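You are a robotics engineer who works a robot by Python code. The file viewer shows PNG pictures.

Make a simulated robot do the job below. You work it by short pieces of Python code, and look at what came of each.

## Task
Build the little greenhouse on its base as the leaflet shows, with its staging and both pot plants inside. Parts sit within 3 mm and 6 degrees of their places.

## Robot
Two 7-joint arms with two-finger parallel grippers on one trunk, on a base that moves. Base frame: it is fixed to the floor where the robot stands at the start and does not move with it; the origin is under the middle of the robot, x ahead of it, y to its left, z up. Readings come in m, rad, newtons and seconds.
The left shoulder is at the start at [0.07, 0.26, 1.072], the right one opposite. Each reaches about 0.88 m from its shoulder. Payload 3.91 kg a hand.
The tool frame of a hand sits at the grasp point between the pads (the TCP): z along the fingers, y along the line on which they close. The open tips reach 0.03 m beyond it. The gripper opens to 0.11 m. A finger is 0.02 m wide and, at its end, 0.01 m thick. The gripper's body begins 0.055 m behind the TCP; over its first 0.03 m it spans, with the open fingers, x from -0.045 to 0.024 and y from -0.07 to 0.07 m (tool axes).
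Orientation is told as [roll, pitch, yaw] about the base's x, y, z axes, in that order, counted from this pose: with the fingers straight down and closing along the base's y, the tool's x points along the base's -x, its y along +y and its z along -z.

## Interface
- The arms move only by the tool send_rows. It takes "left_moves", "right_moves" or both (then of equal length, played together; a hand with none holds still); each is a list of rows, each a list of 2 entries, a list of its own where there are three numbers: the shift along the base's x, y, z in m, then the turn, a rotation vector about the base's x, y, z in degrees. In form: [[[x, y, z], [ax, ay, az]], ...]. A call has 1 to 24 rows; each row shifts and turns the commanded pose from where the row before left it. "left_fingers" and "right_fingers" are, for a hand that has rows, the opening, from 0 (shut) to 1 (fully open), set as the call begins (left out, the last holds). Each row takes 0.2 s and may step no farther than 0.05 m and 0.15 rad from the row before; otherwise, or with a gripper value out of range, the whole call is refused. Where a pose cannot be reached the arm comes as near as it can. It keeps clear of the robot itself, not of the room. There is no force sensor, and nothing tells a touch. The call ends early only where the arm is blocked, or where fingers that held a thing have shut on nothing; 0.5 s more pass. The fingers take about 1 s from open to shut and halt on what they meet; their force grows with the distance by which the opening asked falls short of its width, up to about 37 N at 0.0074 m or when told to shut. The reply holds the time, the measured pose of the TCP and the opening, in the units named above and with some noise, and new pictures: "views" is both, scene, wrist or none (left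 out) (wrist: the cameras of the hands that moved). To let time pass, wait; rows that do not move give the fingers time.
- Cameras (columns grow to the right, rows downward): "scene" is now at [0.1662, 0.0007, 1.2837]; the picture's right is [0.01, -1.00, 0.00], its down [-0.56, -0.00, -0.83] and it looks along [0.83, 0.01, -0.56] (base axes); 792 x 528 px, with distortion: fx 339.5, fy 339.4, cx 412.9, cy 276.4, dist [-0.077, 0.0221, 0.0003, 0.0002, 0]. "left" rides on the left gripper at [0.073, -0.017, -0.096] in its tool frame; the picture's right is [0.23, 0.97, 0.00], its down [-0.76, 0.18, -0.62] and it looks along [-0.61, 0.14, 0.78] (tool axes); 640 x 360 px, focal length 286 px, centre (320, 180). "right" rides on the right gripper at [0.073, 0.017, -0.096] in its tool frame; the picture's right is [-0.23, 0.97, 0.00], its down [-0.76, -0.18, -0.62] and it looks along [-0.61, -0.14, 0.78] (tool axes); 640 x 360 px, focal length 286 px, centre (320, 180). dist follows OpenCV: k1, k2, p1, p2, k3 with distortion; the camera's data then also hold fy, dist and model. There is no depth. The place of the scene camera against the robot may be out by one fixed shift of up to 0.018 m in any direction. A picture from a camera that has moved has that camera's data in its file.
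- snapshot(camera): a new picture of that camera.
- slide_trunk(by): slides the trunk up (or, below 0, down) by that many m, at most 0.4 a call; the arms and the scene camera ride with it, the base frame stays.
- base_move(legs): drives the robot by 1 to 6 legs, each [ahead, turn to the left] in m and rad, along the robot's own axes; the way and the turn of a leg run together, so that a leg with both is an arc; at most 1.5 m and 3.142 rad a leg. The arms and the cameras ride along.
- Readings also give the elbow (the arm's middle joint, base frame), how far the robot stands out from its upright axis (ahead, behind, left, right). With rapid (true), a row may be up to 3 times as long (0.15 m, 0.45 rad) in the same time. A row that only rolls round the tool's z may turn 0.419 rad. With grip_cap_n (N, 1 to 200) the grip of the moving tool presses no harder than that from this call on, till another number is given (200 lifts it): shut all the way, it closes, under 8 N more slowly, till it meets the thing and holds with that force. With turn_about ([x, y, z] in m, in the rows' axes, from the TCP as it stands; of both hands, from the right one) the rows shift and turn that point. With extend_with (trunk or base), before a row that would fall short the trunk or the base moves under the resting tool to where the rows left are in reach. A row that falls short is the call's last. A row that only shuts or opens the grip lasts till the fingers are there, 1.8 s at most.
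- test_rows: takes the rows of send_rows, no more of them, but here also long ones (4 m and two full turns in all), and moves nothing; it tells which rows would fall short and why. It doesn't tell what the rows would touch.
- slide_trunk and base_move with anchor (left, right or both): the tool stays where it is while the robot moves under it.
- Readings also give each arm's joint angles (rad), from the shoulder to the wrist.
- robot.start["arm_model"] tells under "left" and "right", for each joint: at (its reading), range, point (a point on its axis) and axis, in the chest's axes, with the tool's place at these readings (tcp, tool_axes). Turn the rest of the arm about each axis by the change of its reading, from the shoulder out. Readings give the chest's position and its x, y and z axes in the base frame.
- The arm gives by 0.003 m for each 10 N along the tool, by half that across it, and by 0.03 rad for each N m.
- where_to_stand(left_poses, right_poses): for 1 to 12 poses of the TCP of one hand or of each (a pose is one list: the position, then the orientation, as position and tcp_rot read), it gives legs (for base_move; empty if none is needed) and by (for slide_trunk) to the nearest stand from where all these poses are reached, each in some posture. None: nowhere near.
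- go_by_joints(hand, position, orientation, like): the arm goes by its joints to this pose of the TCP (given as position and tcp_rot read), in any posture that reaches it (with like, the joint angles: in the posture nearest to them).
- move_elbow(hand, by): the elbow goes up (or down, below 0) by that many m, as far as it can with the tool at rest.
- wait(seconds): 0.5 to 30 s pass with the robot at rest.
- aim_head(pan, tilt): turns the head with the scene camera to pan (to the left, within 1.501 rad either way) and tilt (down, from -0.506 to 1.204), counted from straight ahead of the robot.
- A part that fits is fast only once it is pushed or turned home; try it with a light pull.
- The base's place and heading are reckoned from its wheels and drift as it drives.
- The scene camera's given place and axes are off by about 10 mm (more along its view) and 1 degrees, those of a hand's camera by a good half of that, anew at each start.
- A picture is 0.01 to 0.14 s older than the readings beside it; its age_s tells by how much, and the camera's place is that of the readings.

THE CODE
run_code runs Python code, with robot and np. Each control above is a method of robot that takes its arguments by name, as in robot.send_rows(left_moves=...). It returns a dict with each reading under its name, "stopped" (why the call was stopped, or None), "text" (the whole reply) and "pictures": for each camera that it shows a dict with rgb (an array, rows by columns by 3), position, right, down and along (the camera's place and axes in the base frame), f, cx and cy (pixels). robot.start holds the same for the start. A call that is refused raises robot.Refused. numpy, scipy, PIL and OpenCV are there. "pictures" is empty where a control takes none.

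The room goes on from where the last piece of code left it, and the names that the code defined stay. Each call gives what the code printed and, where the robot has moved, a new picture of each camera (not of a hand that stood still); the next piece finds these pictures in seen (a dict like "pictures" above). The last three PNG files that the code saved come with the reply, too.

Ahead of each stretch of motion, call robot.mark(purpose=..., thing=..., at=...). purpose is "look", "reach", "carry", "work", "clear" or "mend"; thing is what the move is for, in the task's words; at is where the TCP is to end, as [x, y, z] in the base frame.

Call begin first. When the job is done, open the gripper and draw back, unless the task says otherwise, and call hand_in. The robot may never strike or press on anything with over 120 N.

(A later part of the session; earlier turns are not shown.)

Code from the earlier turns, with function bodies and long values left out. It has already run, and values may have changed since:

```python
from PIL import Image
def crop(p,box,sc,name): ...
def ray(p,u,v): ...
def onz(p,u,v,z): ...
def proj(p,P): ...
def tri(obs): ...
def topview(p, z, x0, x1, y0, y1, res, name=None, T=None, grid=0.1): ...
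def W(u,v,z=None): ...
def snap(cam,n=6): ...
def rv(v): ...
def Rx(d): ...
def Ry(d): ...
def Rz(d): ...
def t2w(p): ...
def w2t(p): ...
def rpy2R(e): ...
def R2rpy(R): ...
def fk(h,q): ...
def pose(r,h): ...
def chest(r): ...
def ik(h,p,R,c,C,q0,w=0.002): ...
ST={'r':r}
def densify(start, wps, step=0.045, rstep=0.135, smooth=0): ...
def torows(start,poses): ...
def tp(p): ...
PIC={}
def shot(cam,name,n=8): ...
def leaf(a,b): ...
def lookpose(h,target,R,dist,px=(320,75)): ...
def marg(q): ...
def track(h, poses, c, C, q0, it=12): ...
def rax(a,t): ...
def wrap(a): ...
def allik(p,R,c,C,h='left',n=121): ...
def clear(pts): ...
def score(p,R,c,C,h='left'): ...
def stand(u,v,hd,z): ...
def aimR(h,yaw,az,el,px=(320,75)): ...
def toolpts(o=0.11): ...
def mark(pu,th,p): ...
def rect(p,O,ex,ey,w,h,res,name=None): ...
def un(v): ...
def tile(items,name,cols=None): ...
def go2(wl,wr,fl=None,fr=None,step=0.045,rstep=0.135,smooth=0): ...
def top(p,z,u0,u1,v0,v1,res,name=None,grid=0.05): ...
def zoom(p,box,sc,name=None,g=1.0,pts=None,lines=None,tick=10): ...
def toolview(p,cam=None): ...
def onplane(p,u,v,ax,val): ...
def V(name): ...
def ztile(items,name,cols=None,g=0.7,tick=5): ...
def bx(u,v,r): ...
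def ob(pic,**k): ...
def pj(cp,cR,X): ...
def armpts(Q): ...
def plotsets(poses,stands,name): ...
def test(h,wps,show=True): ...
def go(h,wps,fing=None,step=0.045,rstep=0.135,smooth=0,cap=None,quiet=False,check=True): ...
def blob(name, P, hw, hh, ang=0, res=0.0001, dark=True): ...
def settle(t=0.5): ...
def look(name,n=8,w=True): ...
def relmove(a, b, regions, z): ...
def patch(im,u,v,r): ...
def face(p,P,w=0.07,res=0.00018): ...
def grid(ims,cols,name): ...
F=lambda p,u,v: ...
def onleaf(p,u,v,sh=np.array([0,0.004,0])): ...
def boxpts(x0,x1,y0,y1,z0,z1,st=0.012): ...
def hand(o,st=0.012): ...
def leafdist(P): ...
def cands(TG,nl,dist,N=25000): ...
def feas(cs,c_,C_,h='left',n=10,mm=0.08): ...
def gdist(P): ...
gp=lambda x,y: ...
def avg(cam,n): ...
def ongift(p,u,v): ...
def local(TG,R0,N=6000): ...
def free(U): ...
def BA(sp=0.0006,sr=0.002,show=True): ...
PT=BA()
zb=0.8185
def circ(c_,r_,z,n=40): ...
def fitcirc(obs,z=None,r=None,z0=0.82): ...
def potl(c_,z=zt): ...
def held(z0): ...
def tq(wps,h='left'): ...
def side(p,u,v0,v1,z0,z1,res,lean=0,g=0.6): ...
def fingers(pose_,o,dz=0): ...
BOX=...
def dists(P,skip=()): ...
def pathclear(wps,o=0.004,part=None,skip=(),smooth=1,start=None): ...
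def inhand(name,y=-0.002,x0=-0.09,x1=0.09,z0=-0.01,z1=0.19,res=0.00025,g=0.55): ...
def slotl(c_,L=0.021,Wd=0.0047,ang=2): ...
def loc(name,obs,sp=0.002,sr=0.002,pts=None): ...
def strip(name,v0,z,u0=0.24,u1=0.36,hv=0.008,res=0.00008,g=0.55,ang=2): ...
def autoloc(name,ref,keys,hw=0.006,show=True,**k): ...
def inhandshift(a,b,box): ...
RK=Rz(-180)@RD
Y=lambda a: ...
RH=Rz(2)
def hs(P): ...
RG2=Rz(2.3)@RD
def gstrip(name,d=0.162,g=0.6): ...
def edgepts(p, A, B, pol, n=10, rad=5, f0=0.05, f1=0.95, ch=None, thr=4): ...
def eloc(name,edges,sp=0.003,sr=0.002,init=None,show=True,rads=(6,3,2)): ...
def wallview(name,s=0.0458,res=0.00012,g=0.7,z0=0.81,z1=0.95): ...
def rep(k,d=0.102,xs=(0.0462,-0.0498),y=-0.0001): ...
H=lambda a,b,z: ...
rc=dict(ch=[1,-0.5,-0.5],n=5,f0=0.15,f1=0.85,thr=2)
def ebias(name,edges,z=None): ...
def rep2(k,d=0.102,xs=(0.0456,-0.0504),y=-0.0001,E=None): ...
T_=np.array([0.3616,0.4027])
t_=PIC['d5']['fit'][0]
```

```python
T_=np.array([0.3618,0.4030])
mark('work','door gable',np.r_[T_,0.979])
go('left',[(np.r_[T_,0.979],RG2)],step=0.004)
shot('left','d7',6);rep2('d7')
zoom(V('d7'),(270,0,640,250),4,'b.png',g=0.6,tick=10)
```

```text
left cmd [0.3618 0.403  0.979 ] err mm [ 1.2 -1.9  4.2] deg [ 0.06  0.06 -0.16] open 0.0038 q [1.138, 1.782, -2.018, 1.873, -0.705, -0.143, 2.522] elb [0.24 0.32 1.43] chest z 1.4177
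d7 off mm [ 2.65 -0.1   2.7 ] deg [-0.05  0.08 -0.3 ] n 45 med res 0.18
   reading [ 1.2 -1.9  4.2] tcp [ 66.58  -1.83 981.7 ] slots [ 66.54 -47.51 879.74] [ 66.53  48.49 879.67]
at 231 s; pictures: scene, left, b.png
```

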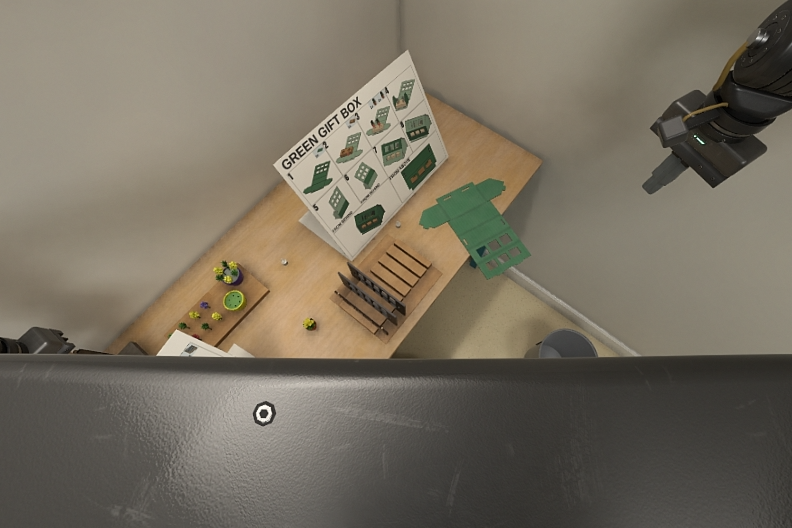

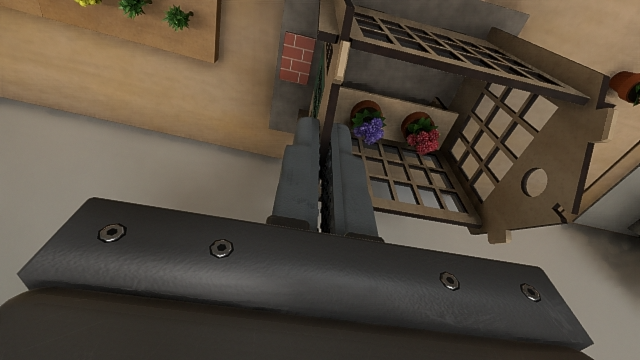

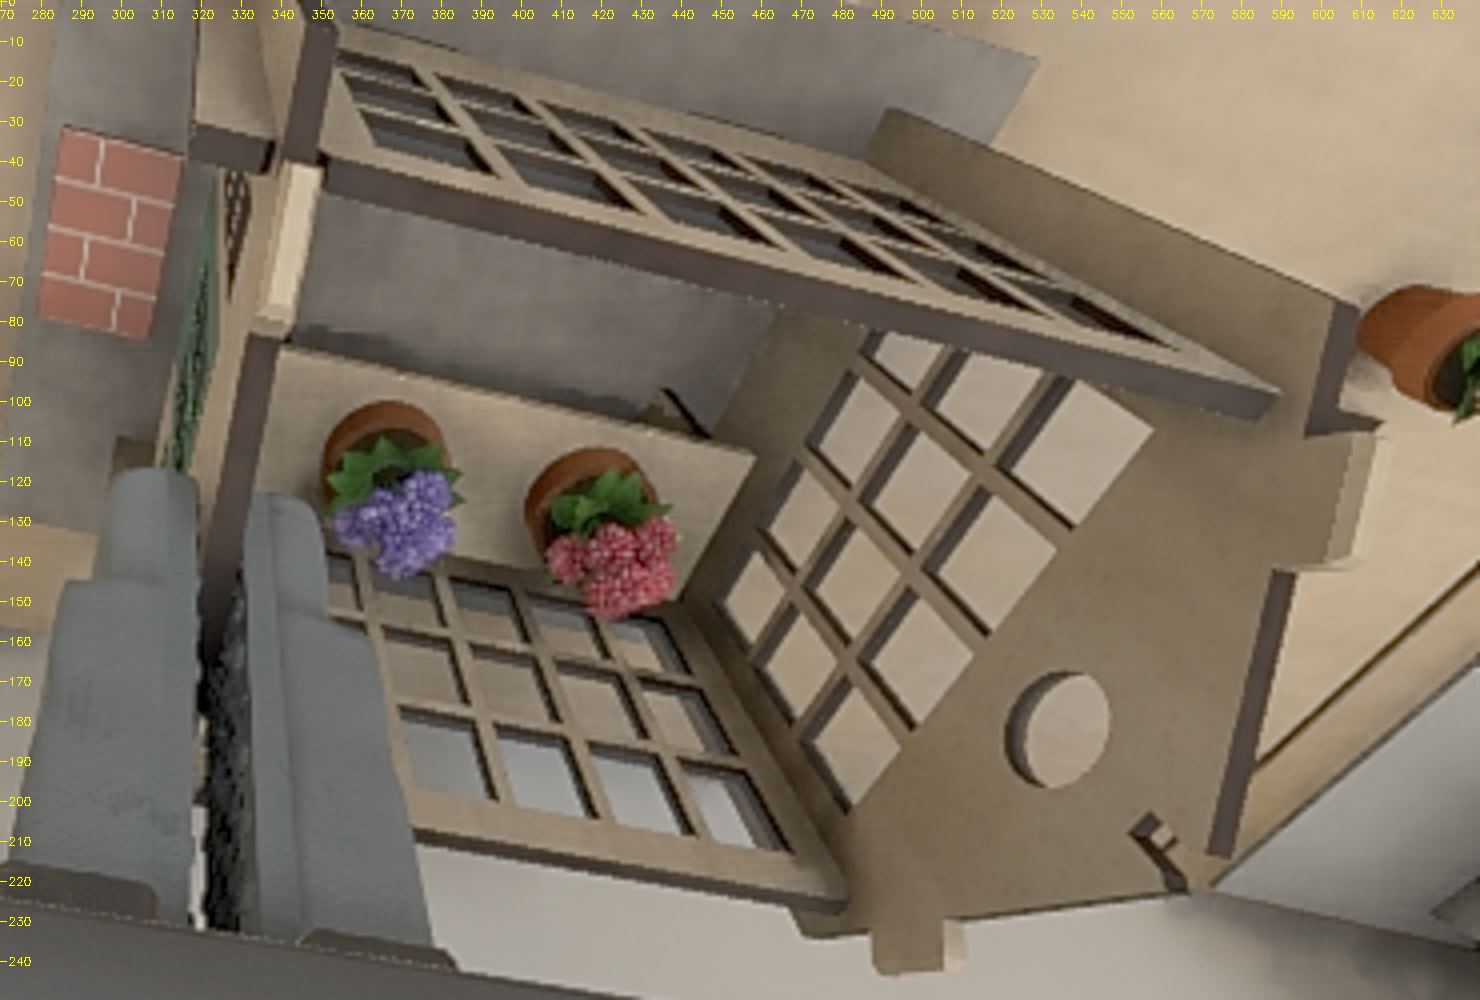

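```python
ims=[]
for k in ['r1','s1','r13','r4']:
    p=V(k);print(k,p['position'],'fit' in PIC[k])
    ims.append(side(p,0.790 if p['position'][0]<0.79 else 0.794,0.0,0.19,0.795,0.845,0.00013))
Image.fromarray(np.vstack(ims)).save('a.png')
im=zoom(PIC['leaf2'],(370,80,490,215),9,g=0.8);im2=zoom(PIC['leaf2'],(480,0,640,100),8,g=0.8)
Image.fromarray(im[::-1,::-1]).save('b.png');Image.fromarray(im2[::-1,::-1]).save('c.png')
```

```text
r1 [0.6922 0.1159 1.1315] True
s1 [0.8122 0.2722 1.3006] True
r13 [0.9318 0.1716 1.0714] False
r4 [0.8708 0.1663 1.0464] False
at 231 s; pictures: a.png, b.png, c.png
```

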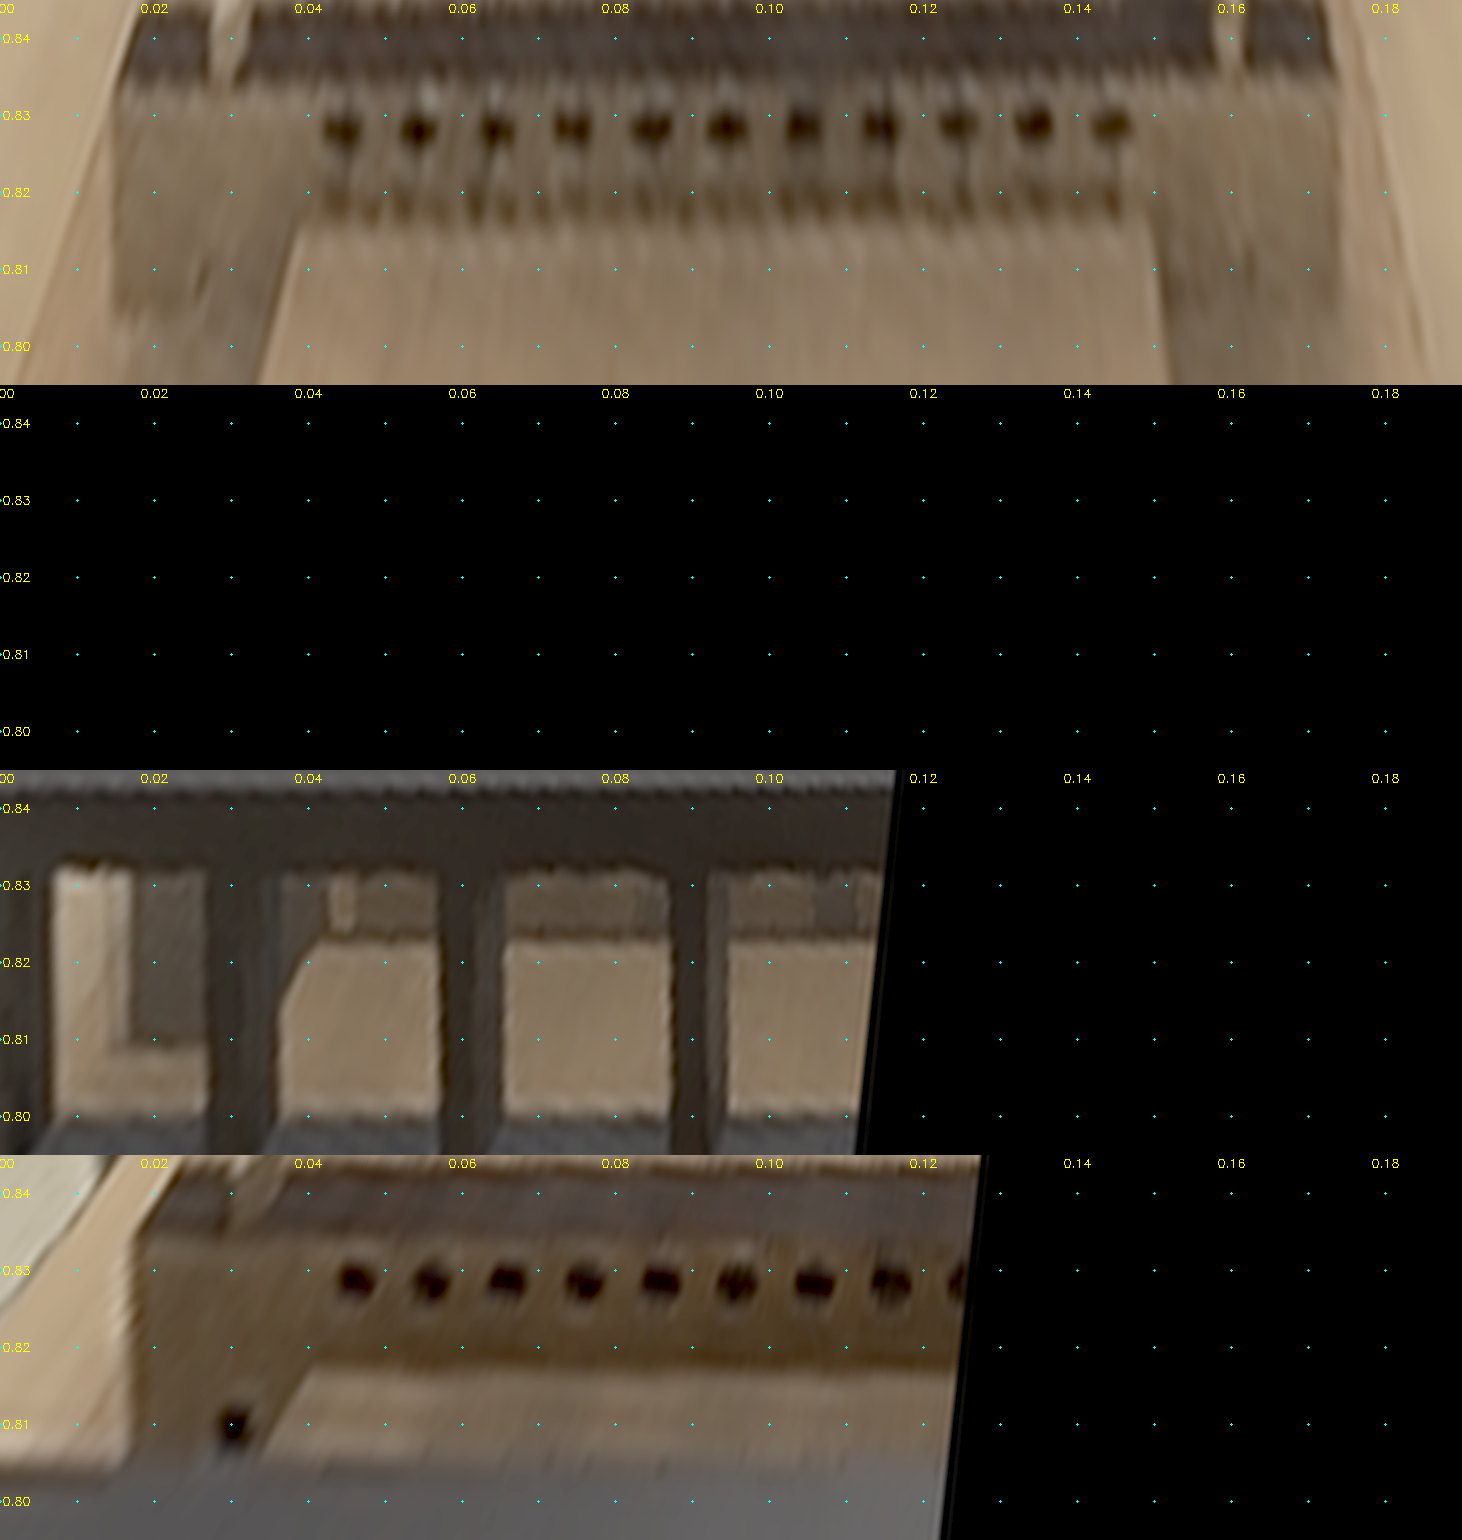

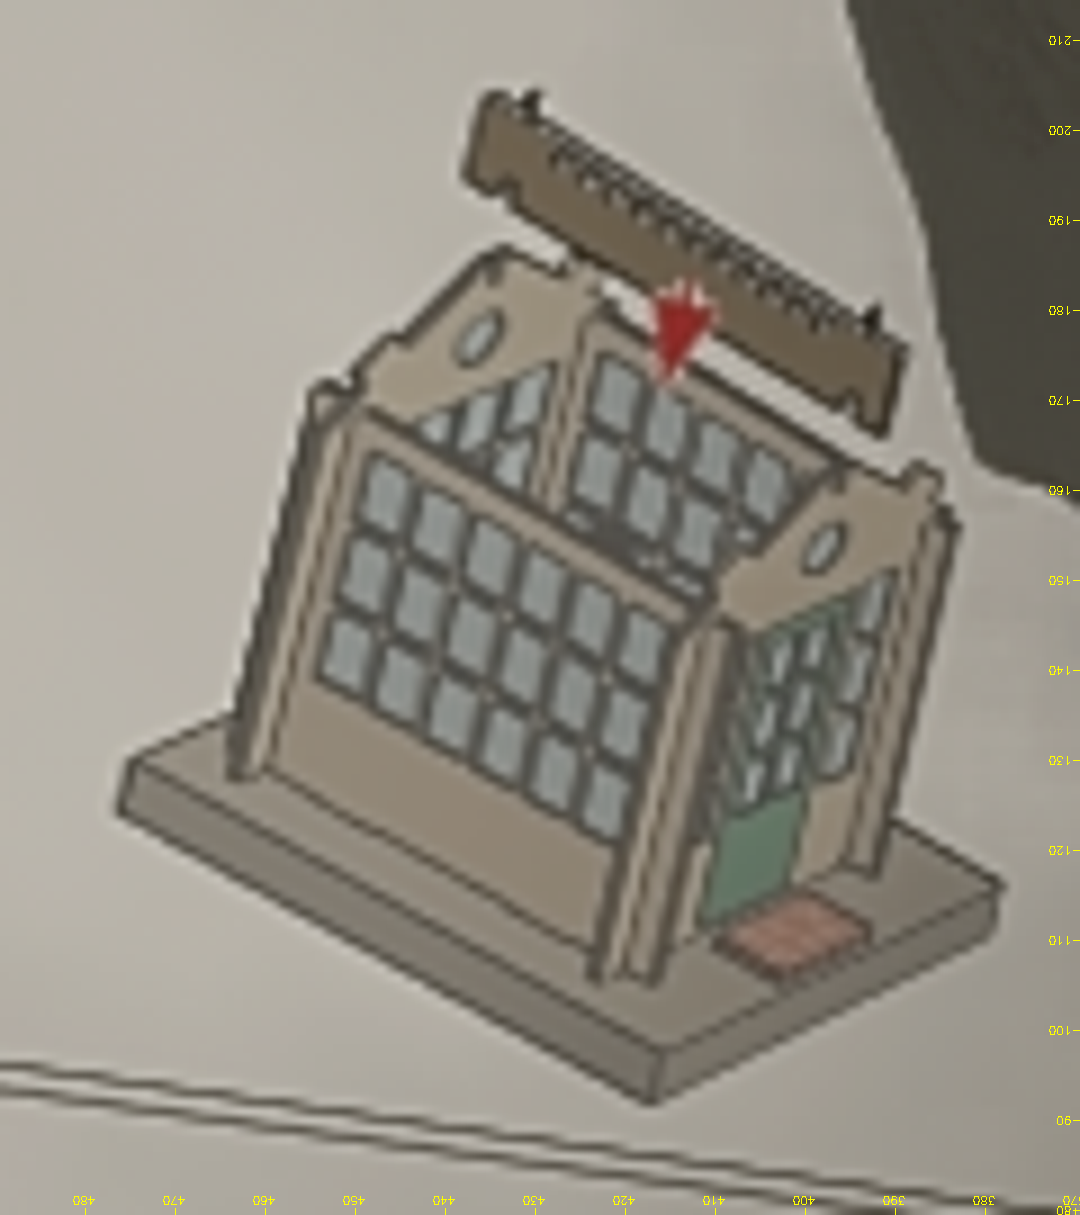

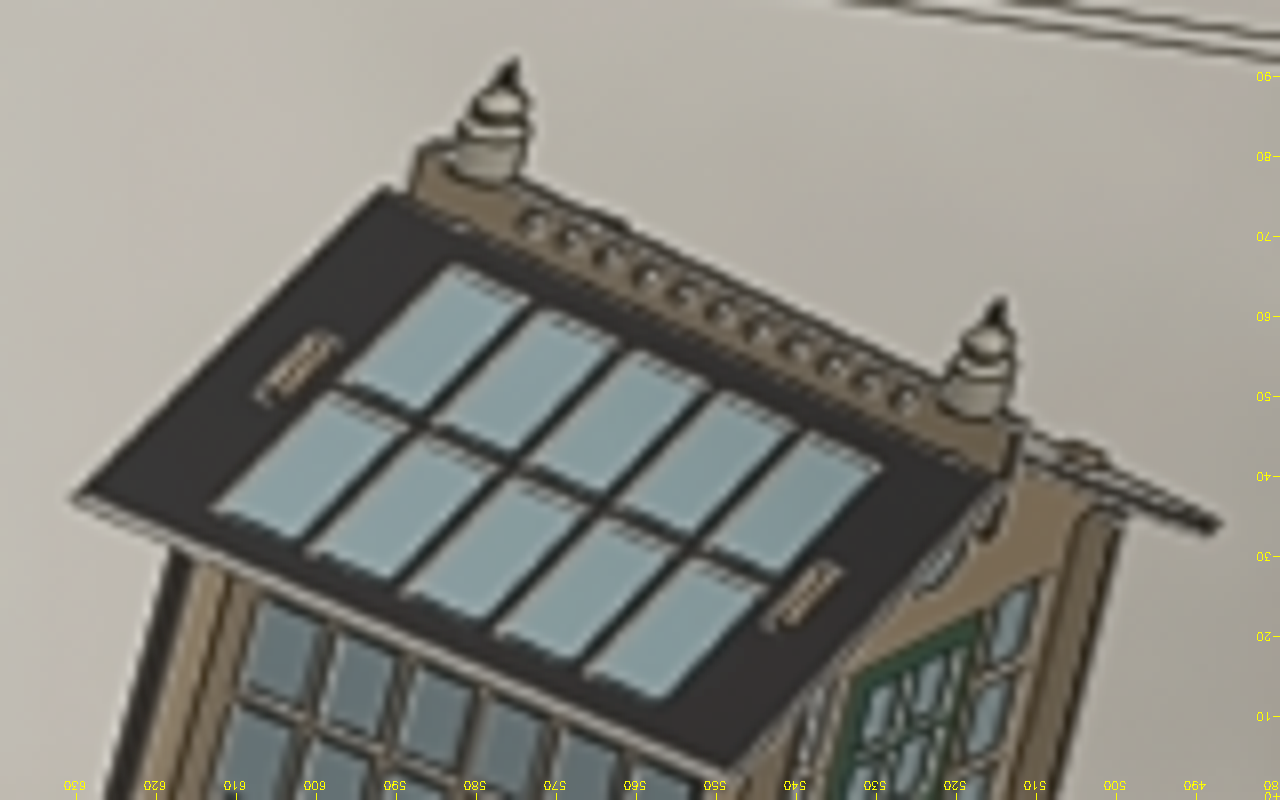

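```python
tv=toolview(PIC['r13'])
for uv in [(365,134),(370,158),(383,163),(390,195),(403,238),(411,243)]:
    print(uv,[ (onplane(tv,*uv,0,x)*1000).round(1) for x in (0.006,0.01,0.014)])
mark('clear','door gable',np.r_[T_,1.03])
go('left',[(np.r_[T_,0.985],RG2)],fing=0.016)
assert ST['r']['left_opening']>0.014
BOX['hgab1']=(0.360,0.368,0.343,0.466,0.8,0.979)
go('left',[(np.r_[T_,1.035],RG2)],step=0.025)
shot('left','d8',6);rep2('d8')
wb=[(np.array([0.42,0.41,1.06]),Y(-15)),(np.array([0.62,0.40,1.07]),Y(-80)),(np.array([0.73,0.28,1.05]),Y(-130)),(np.array([0.785,0.13,0.98]),Y(-175)),(np.array([0.790,0.094,0.935]),RK)]
pathclear(wb,0.016);print(tq(wb+[(np.array([0.792,0.094,0.85]),RK)]))
```

```text
(365, 134) [array([ 6. , 22.5, 31.6]), array([10. , 20.3, 23.7]), array([14. , 18. , 15.8])]
(370, 158) [array([ 6. , 22.2,  9.1]), array([10. , 20. ,  2.6]), array([14. , 17.7, -4. ])]
(383, 163) [array([ 6. , 28.2,  7. ]), array([10. , 25.6,  0.6]), array([14. , 23. , -5.8])]
(390, 195) [array([  6. ,  27.2, -15.3]), array([ 10. ,  24.7, -20.4]), array([ 14. ,  22.1, -25.5])]
(403, 238) [array([  6. ,  27.6, -37. ]), array([ 10. ,  25. , -40.8]), array([ 14. ,  22.5, -44.6])]
(411, 243) [array([  6. ,  30. , -38.6]), array([ 10. ,  27.3, -42.3]), array([ 14. ,  24.6, -46. ])]
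left cmd [0.3618 0.403  0.985 ] err mm [ 0.9 -2.2 -1.8] deg [ 0.06  0.06 -0.16] open 0.0159 q [1.136, 1.787, -2.014, 1.883, -0.707, -0.152, 2.525] elb [0.24 0.31 1.43] chest z 1.4195
left cmd [0.3618 0.403  1.035 ] err mm [ 0.7  0.1 -1.9] deg [ 0.06  0.06 -0.16] open 0.0159 q [1.223, 1.888, -1.892, 1.957, -0.922, -0.131, 2.527] elb [0.22 0.28 1.44] chest z 1.4221
d8 off mm [ 1.27  2.41 -3.3 ] deg [ 0.01  0.05 -0.16] n 47 med res 0.11
   reading [ 0.7  0.1 -1.9] tcp [  65.28    0.74 1031.7 ] slots [ 65.41 -44.84 929.69] [ 65.18  51.16 929.71]
  clear roof1 20.2 at [0.79  0.094 0.935]
  clear hgab1 29.9 at [0.371 0.404 1.039]
  clear roof2 45.3 at [0.79  0.094 0.935]
  clear wall 47.4 at [0.513 0.405 1.065]
ok
at 233 s; pictures: scene, left
```

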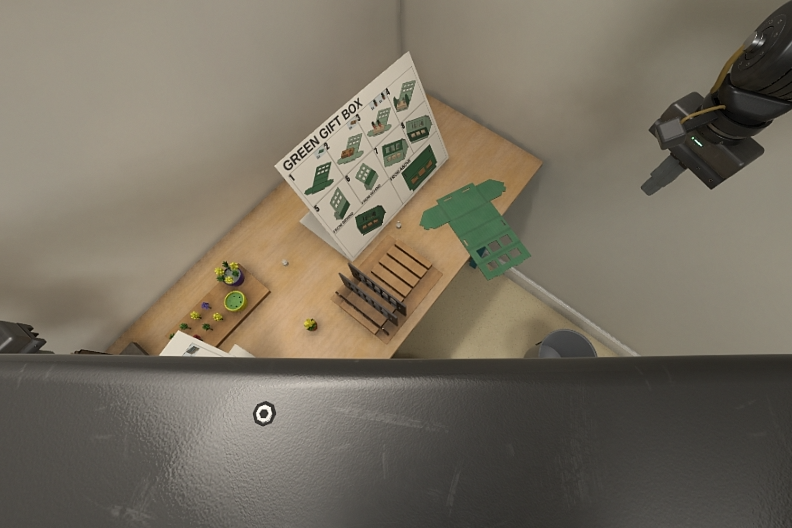

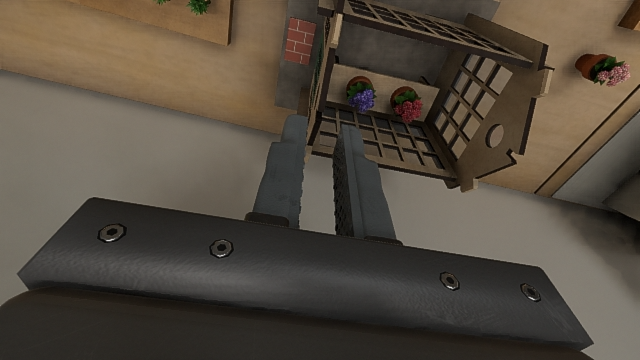

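```python
mark('reach','ridge',[0.792,0.108,0.851])
wb=[(np.array([0.42,0.41,1.06]),Y(-15)),(np.array([0.62,0.40,1.07]),Y(-80)),(np.array([0.73,0.28,1.05]),Y(-130)),(np.array([0.785,0.14,0.98]),Y(-175)),(np.array([0.790,0.108,0.935]),RK)]
go('left',wb,smooth=1)
look('r16');print((PIC['r16']['tool'][0]-PIC['r16']['cmd'][0])*1000)
zoom(V('r16'),(260,0,460,170),7,'b.png',g=0.55,pts=np.array([PT[k] for k in ['peg1','peg2','rg1','rg2','rf1a','blk1','blk2']]))
```

```text
left cmd [0.79  0.108 0.935] err mm [-0.3 -2.4 -1.2] deg [-0.11 -0.06 -0.11] open 0.0159 q [1.229, 0.274, -2.063, 2.025, -1.171, -0.546, 1.059] elb [0.74 0.32 1.28] chest z 1.4207
[-0.0079 -2.4587 -1.4   ]
at 239 s; pictures: scene, left, b.png
```

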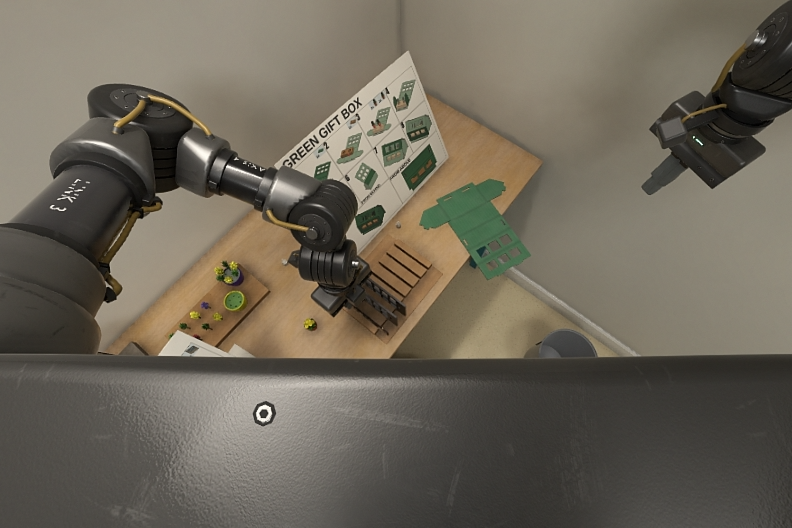

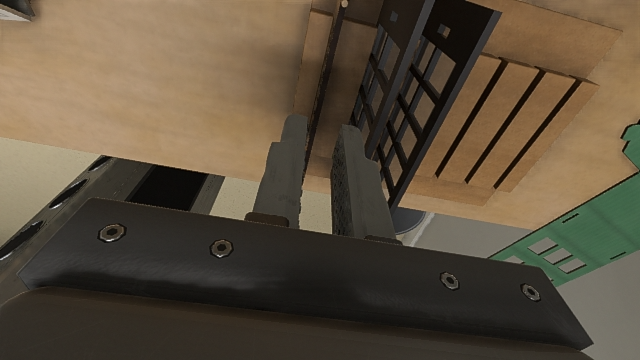

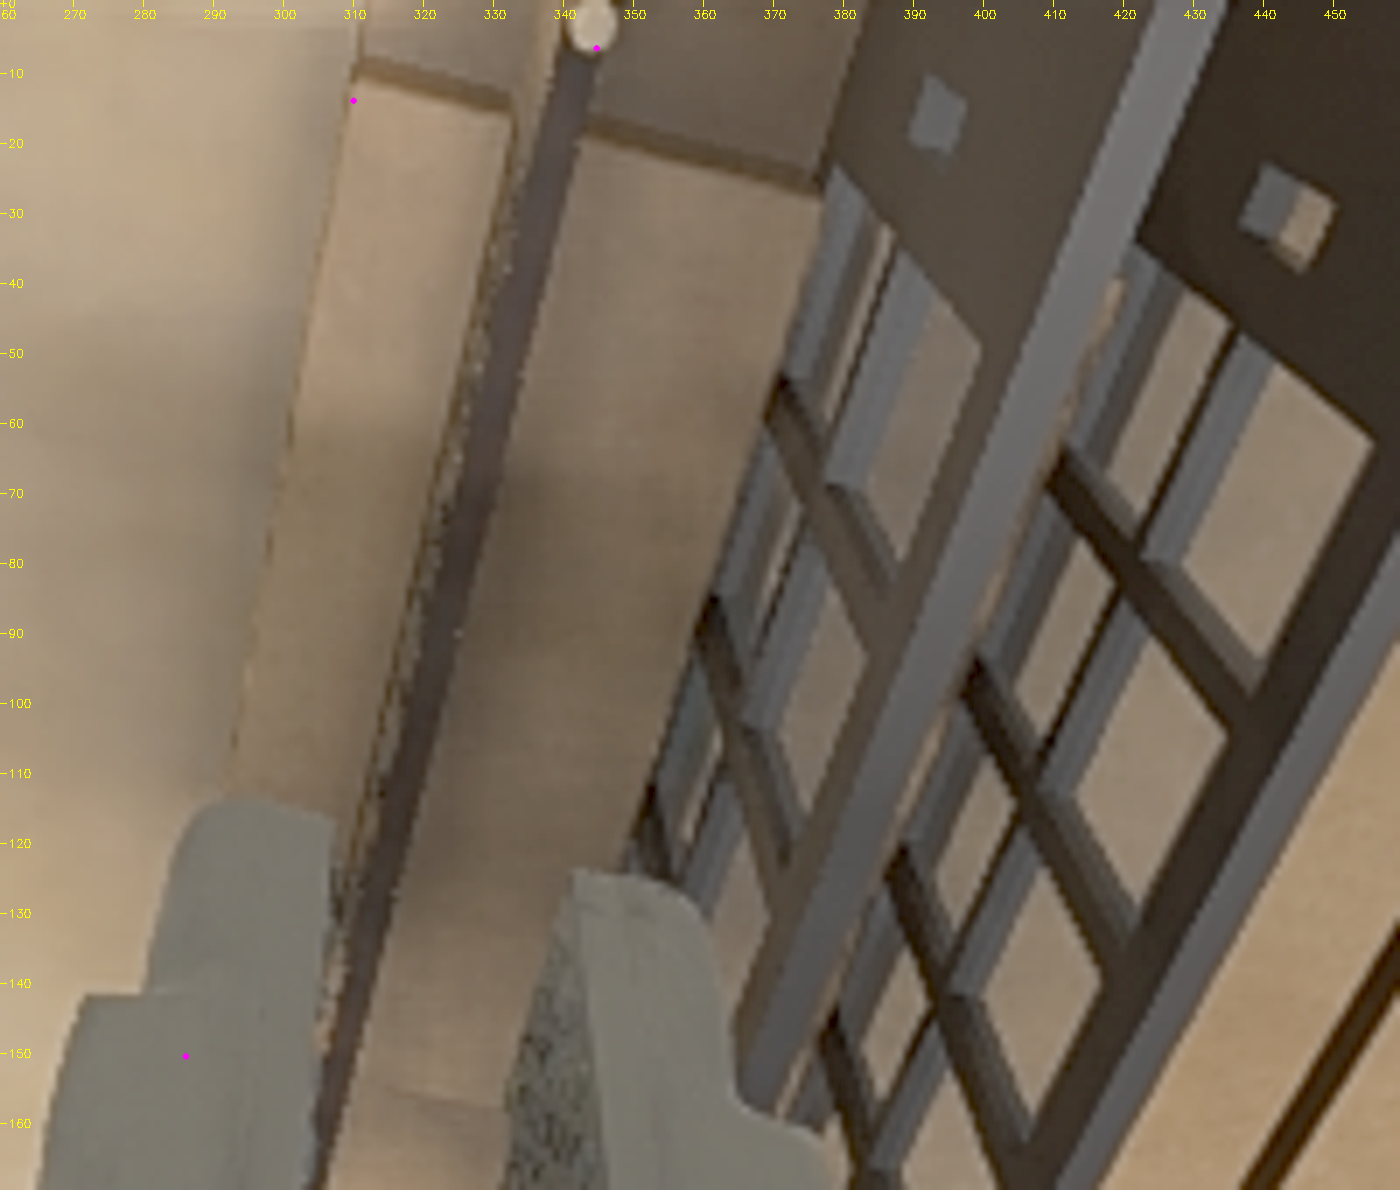

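```python
go('left',[(np.array([0.7916,0.110,0.870]),RK)],step=0.02)
look('r17');print((PIC['r17']['tool'][0]-PIC['r17']['cmd'][0])*1000)
zoom(V('r17'),(260,0,560,240),5,'b.png',g=0.55,pts=np.array([PT[k] for k in ['peg1','peg2','rg1','rg2','rf1a','blk1','blk2']]))
```

```text
left cmd [0.7916 0.11   0.87  ] err mm [ 2.7  1.7 -1.4] deg [-0.11 -0.06 -0.11] open 0.0159 q [1.103, 0.284, -2.084, 1.812, -1.03, -0.581, 0.82] elb [0.72 0.31 1.24] chest z 1.4207
[ 2.7729  1.6289 -1.    ]
at 241 s; pictures: scene, left, b.png
```

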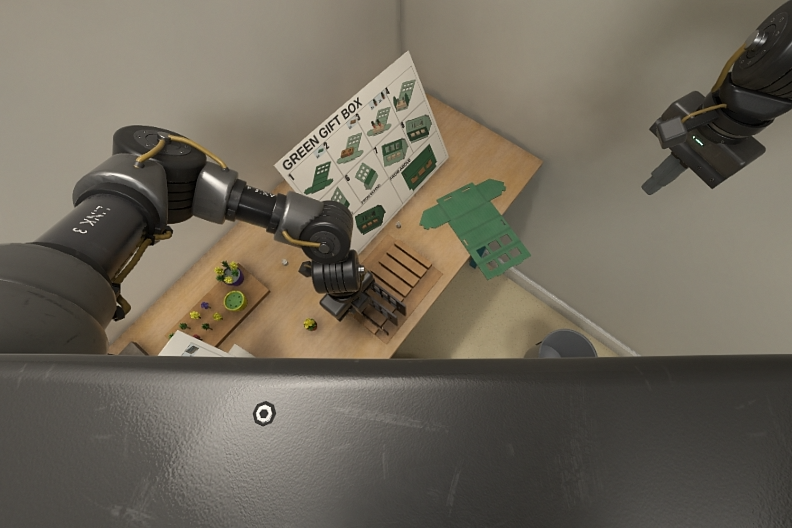

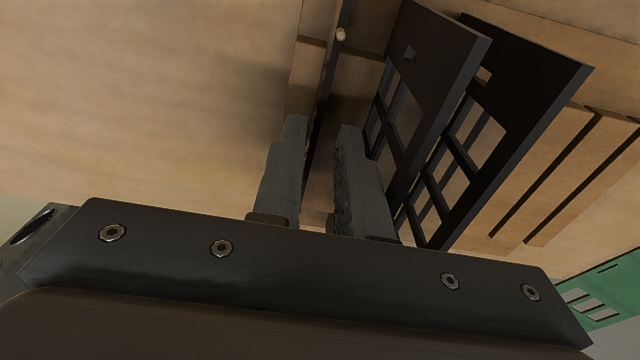

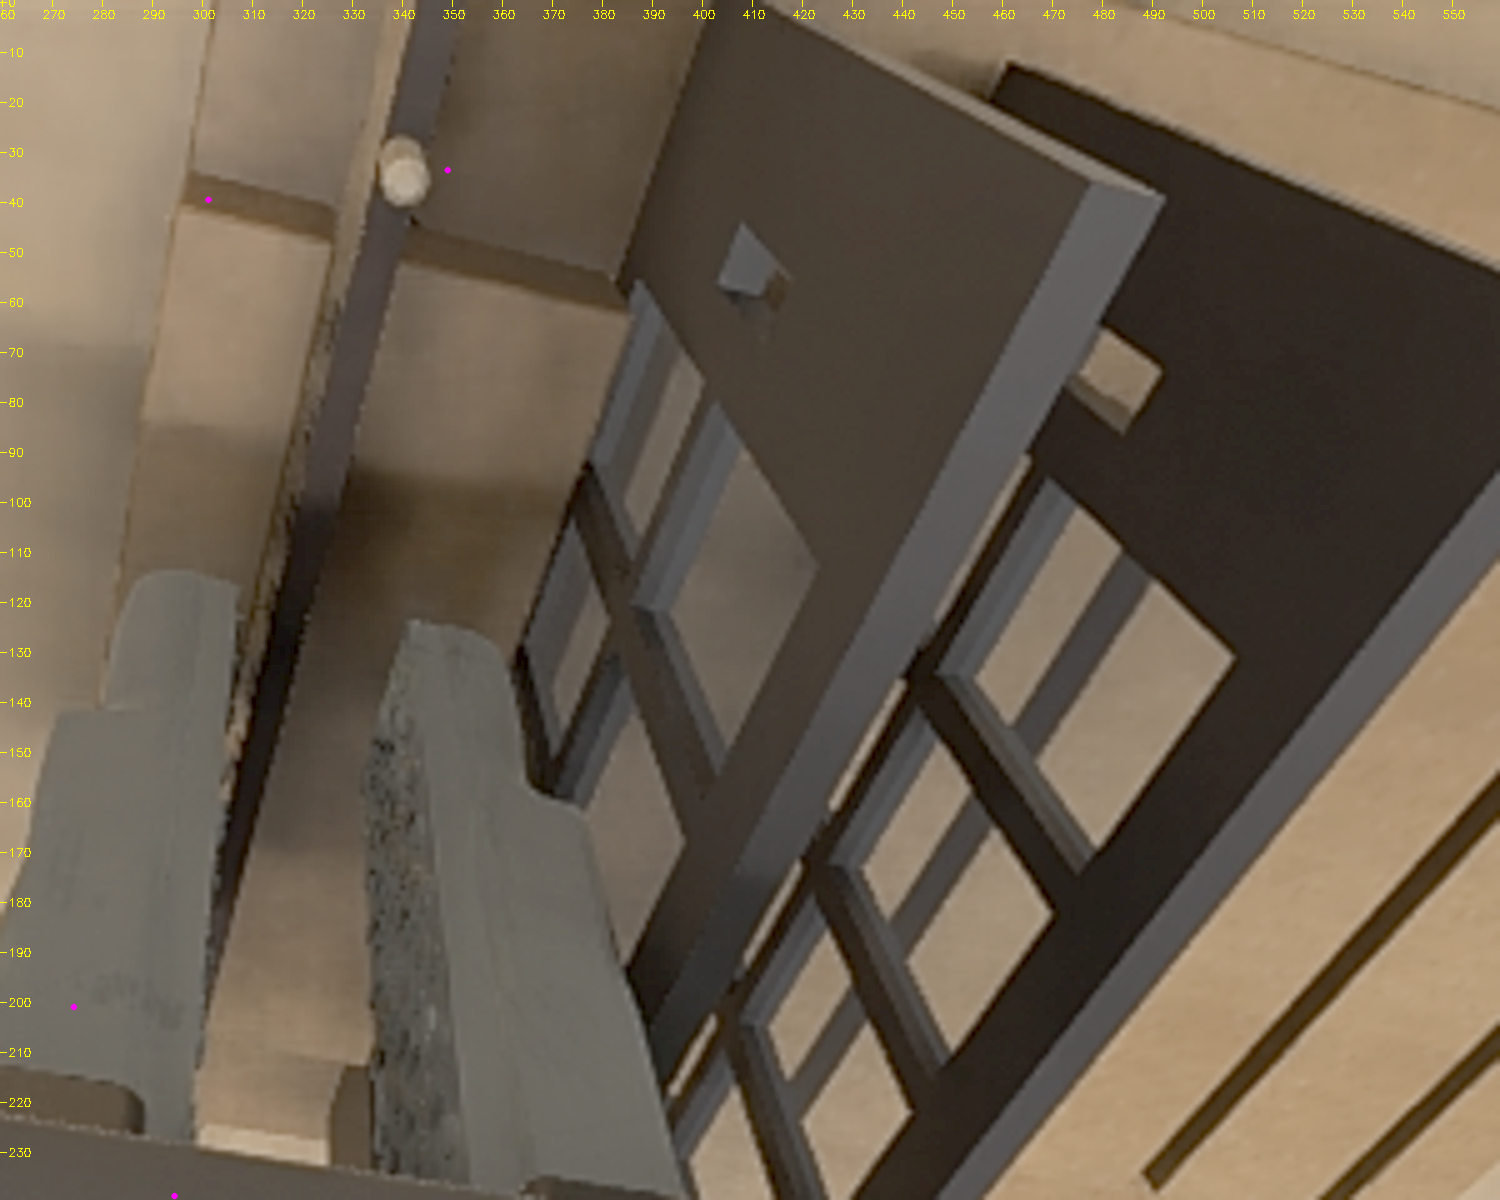

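```python
loc('r17',dict(peg2=(340.3,35.5),blk2=(295.5,40.2)),sp=0.003)
loc('r16',dict(peg2=(344.2,3.2),blk2=(309.7,10.6)),sp=0.003)
for k in ['r16','r17']:
    t_,R_=PIC[k]['fit'];t_=t_.copy();t_[2]=PIC[k]['tool'][0][2]+0.0012;PIC[k]['fit']=(t_,R_)
p=V('r17')
for uv in [(346,2),(327,90),(316,135),(305.3,180)]: print(onz(p,*uv,0.833))
print([onz(V('r16'),*uv,0.833) for uv in [(341.3,10),(329.5,60),(319.8,100),(308,150)]])
for n,a,b in [('win top corner r1',(399.7,49.3),(423.2,112.7)),('win bot corner r1',(378.8,23),(387,55.5)),('slot bot r1',(392,10.3),(407.8,43.8)),('win top r2',(455.7,62.3),(506.6,130.8)),('slot top r2',(450.2,28.8),(492,73.5)),('slot top2 r2',(445.5,38.5),(484,86.3)),('win2 top r2',(438.3,98.5),(477.5,172.5))]:
    print(n,tri([(V('r16'),*a),(V('r17'),*b)]))
Image.fromarray(np.vstack([side(V('r17'),0.8213,0.06,0.19,0.80,0.895,0.0001,g=0.45),side(V('r16'),0.8523,0.06,0.19,0.80,0.895,0.0001,g=0.45)])).save('a.png')
Image.fromarray(np.vstack([side(V('r13'),0.8563,0.0,0.14,0.80,0.895,0.0001,g=0.45),side(V('r9'),0.8563,0.0,0.14,0.80,0.895,0.0001,g=0.45)])).save('b.png')
```

```text
r17 off mm [2.9  2.11 3.98] deg [-0.03  0.01  0.02] res [ 0.2 -0.3 -0.2  0.4]
r16 off mm [ 0.62 -1.42  1.41] deg [-0.02  0.    0.01] res [ 0.1 -0.2 -0.1  0.3]
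[0.7919 0.172  0.833 ]
[0.7928 0.1344 0.833 ]
[0.7928 0.1087 0.833 ]
[0.793  0.0767 0.833 ]
[array([0.7923, 0.1557, 0.833 ]), array([0.7922, 0.1256, 0.833 ]), array([0.7919, 0.0966, 0.833 ]), array([0.7918, 0.0521, 0.833 ])]
win top corner r1 (array([0.822 , 0.151 , 0.8795]), [0.0001, 0.0001])
win bot corner r1 (array([0.8219, 0.1511, 0.8097]), [0.0, 0.0])
slot bot r1 (array([0.8227, 0.1625, 0.8332]), [0.0003, 0.0003])
win top r2 (array([0.8516, 0.152 , 0.8821]), [0.0002, 0.0002])
slot top r2 (array([0.8533, 0.163 , 0.8539]), [0.0003, 0.0003])
slot top2 r2 (array([0.8531, 0.1577, 0.854 ]), [0.0002, 0.0002])
win2 top r2 (array([0.8536, 0.1318, 0.8793]), [0.0006, 0.0006])
at 241 s; pictures: a.png, b.png
```

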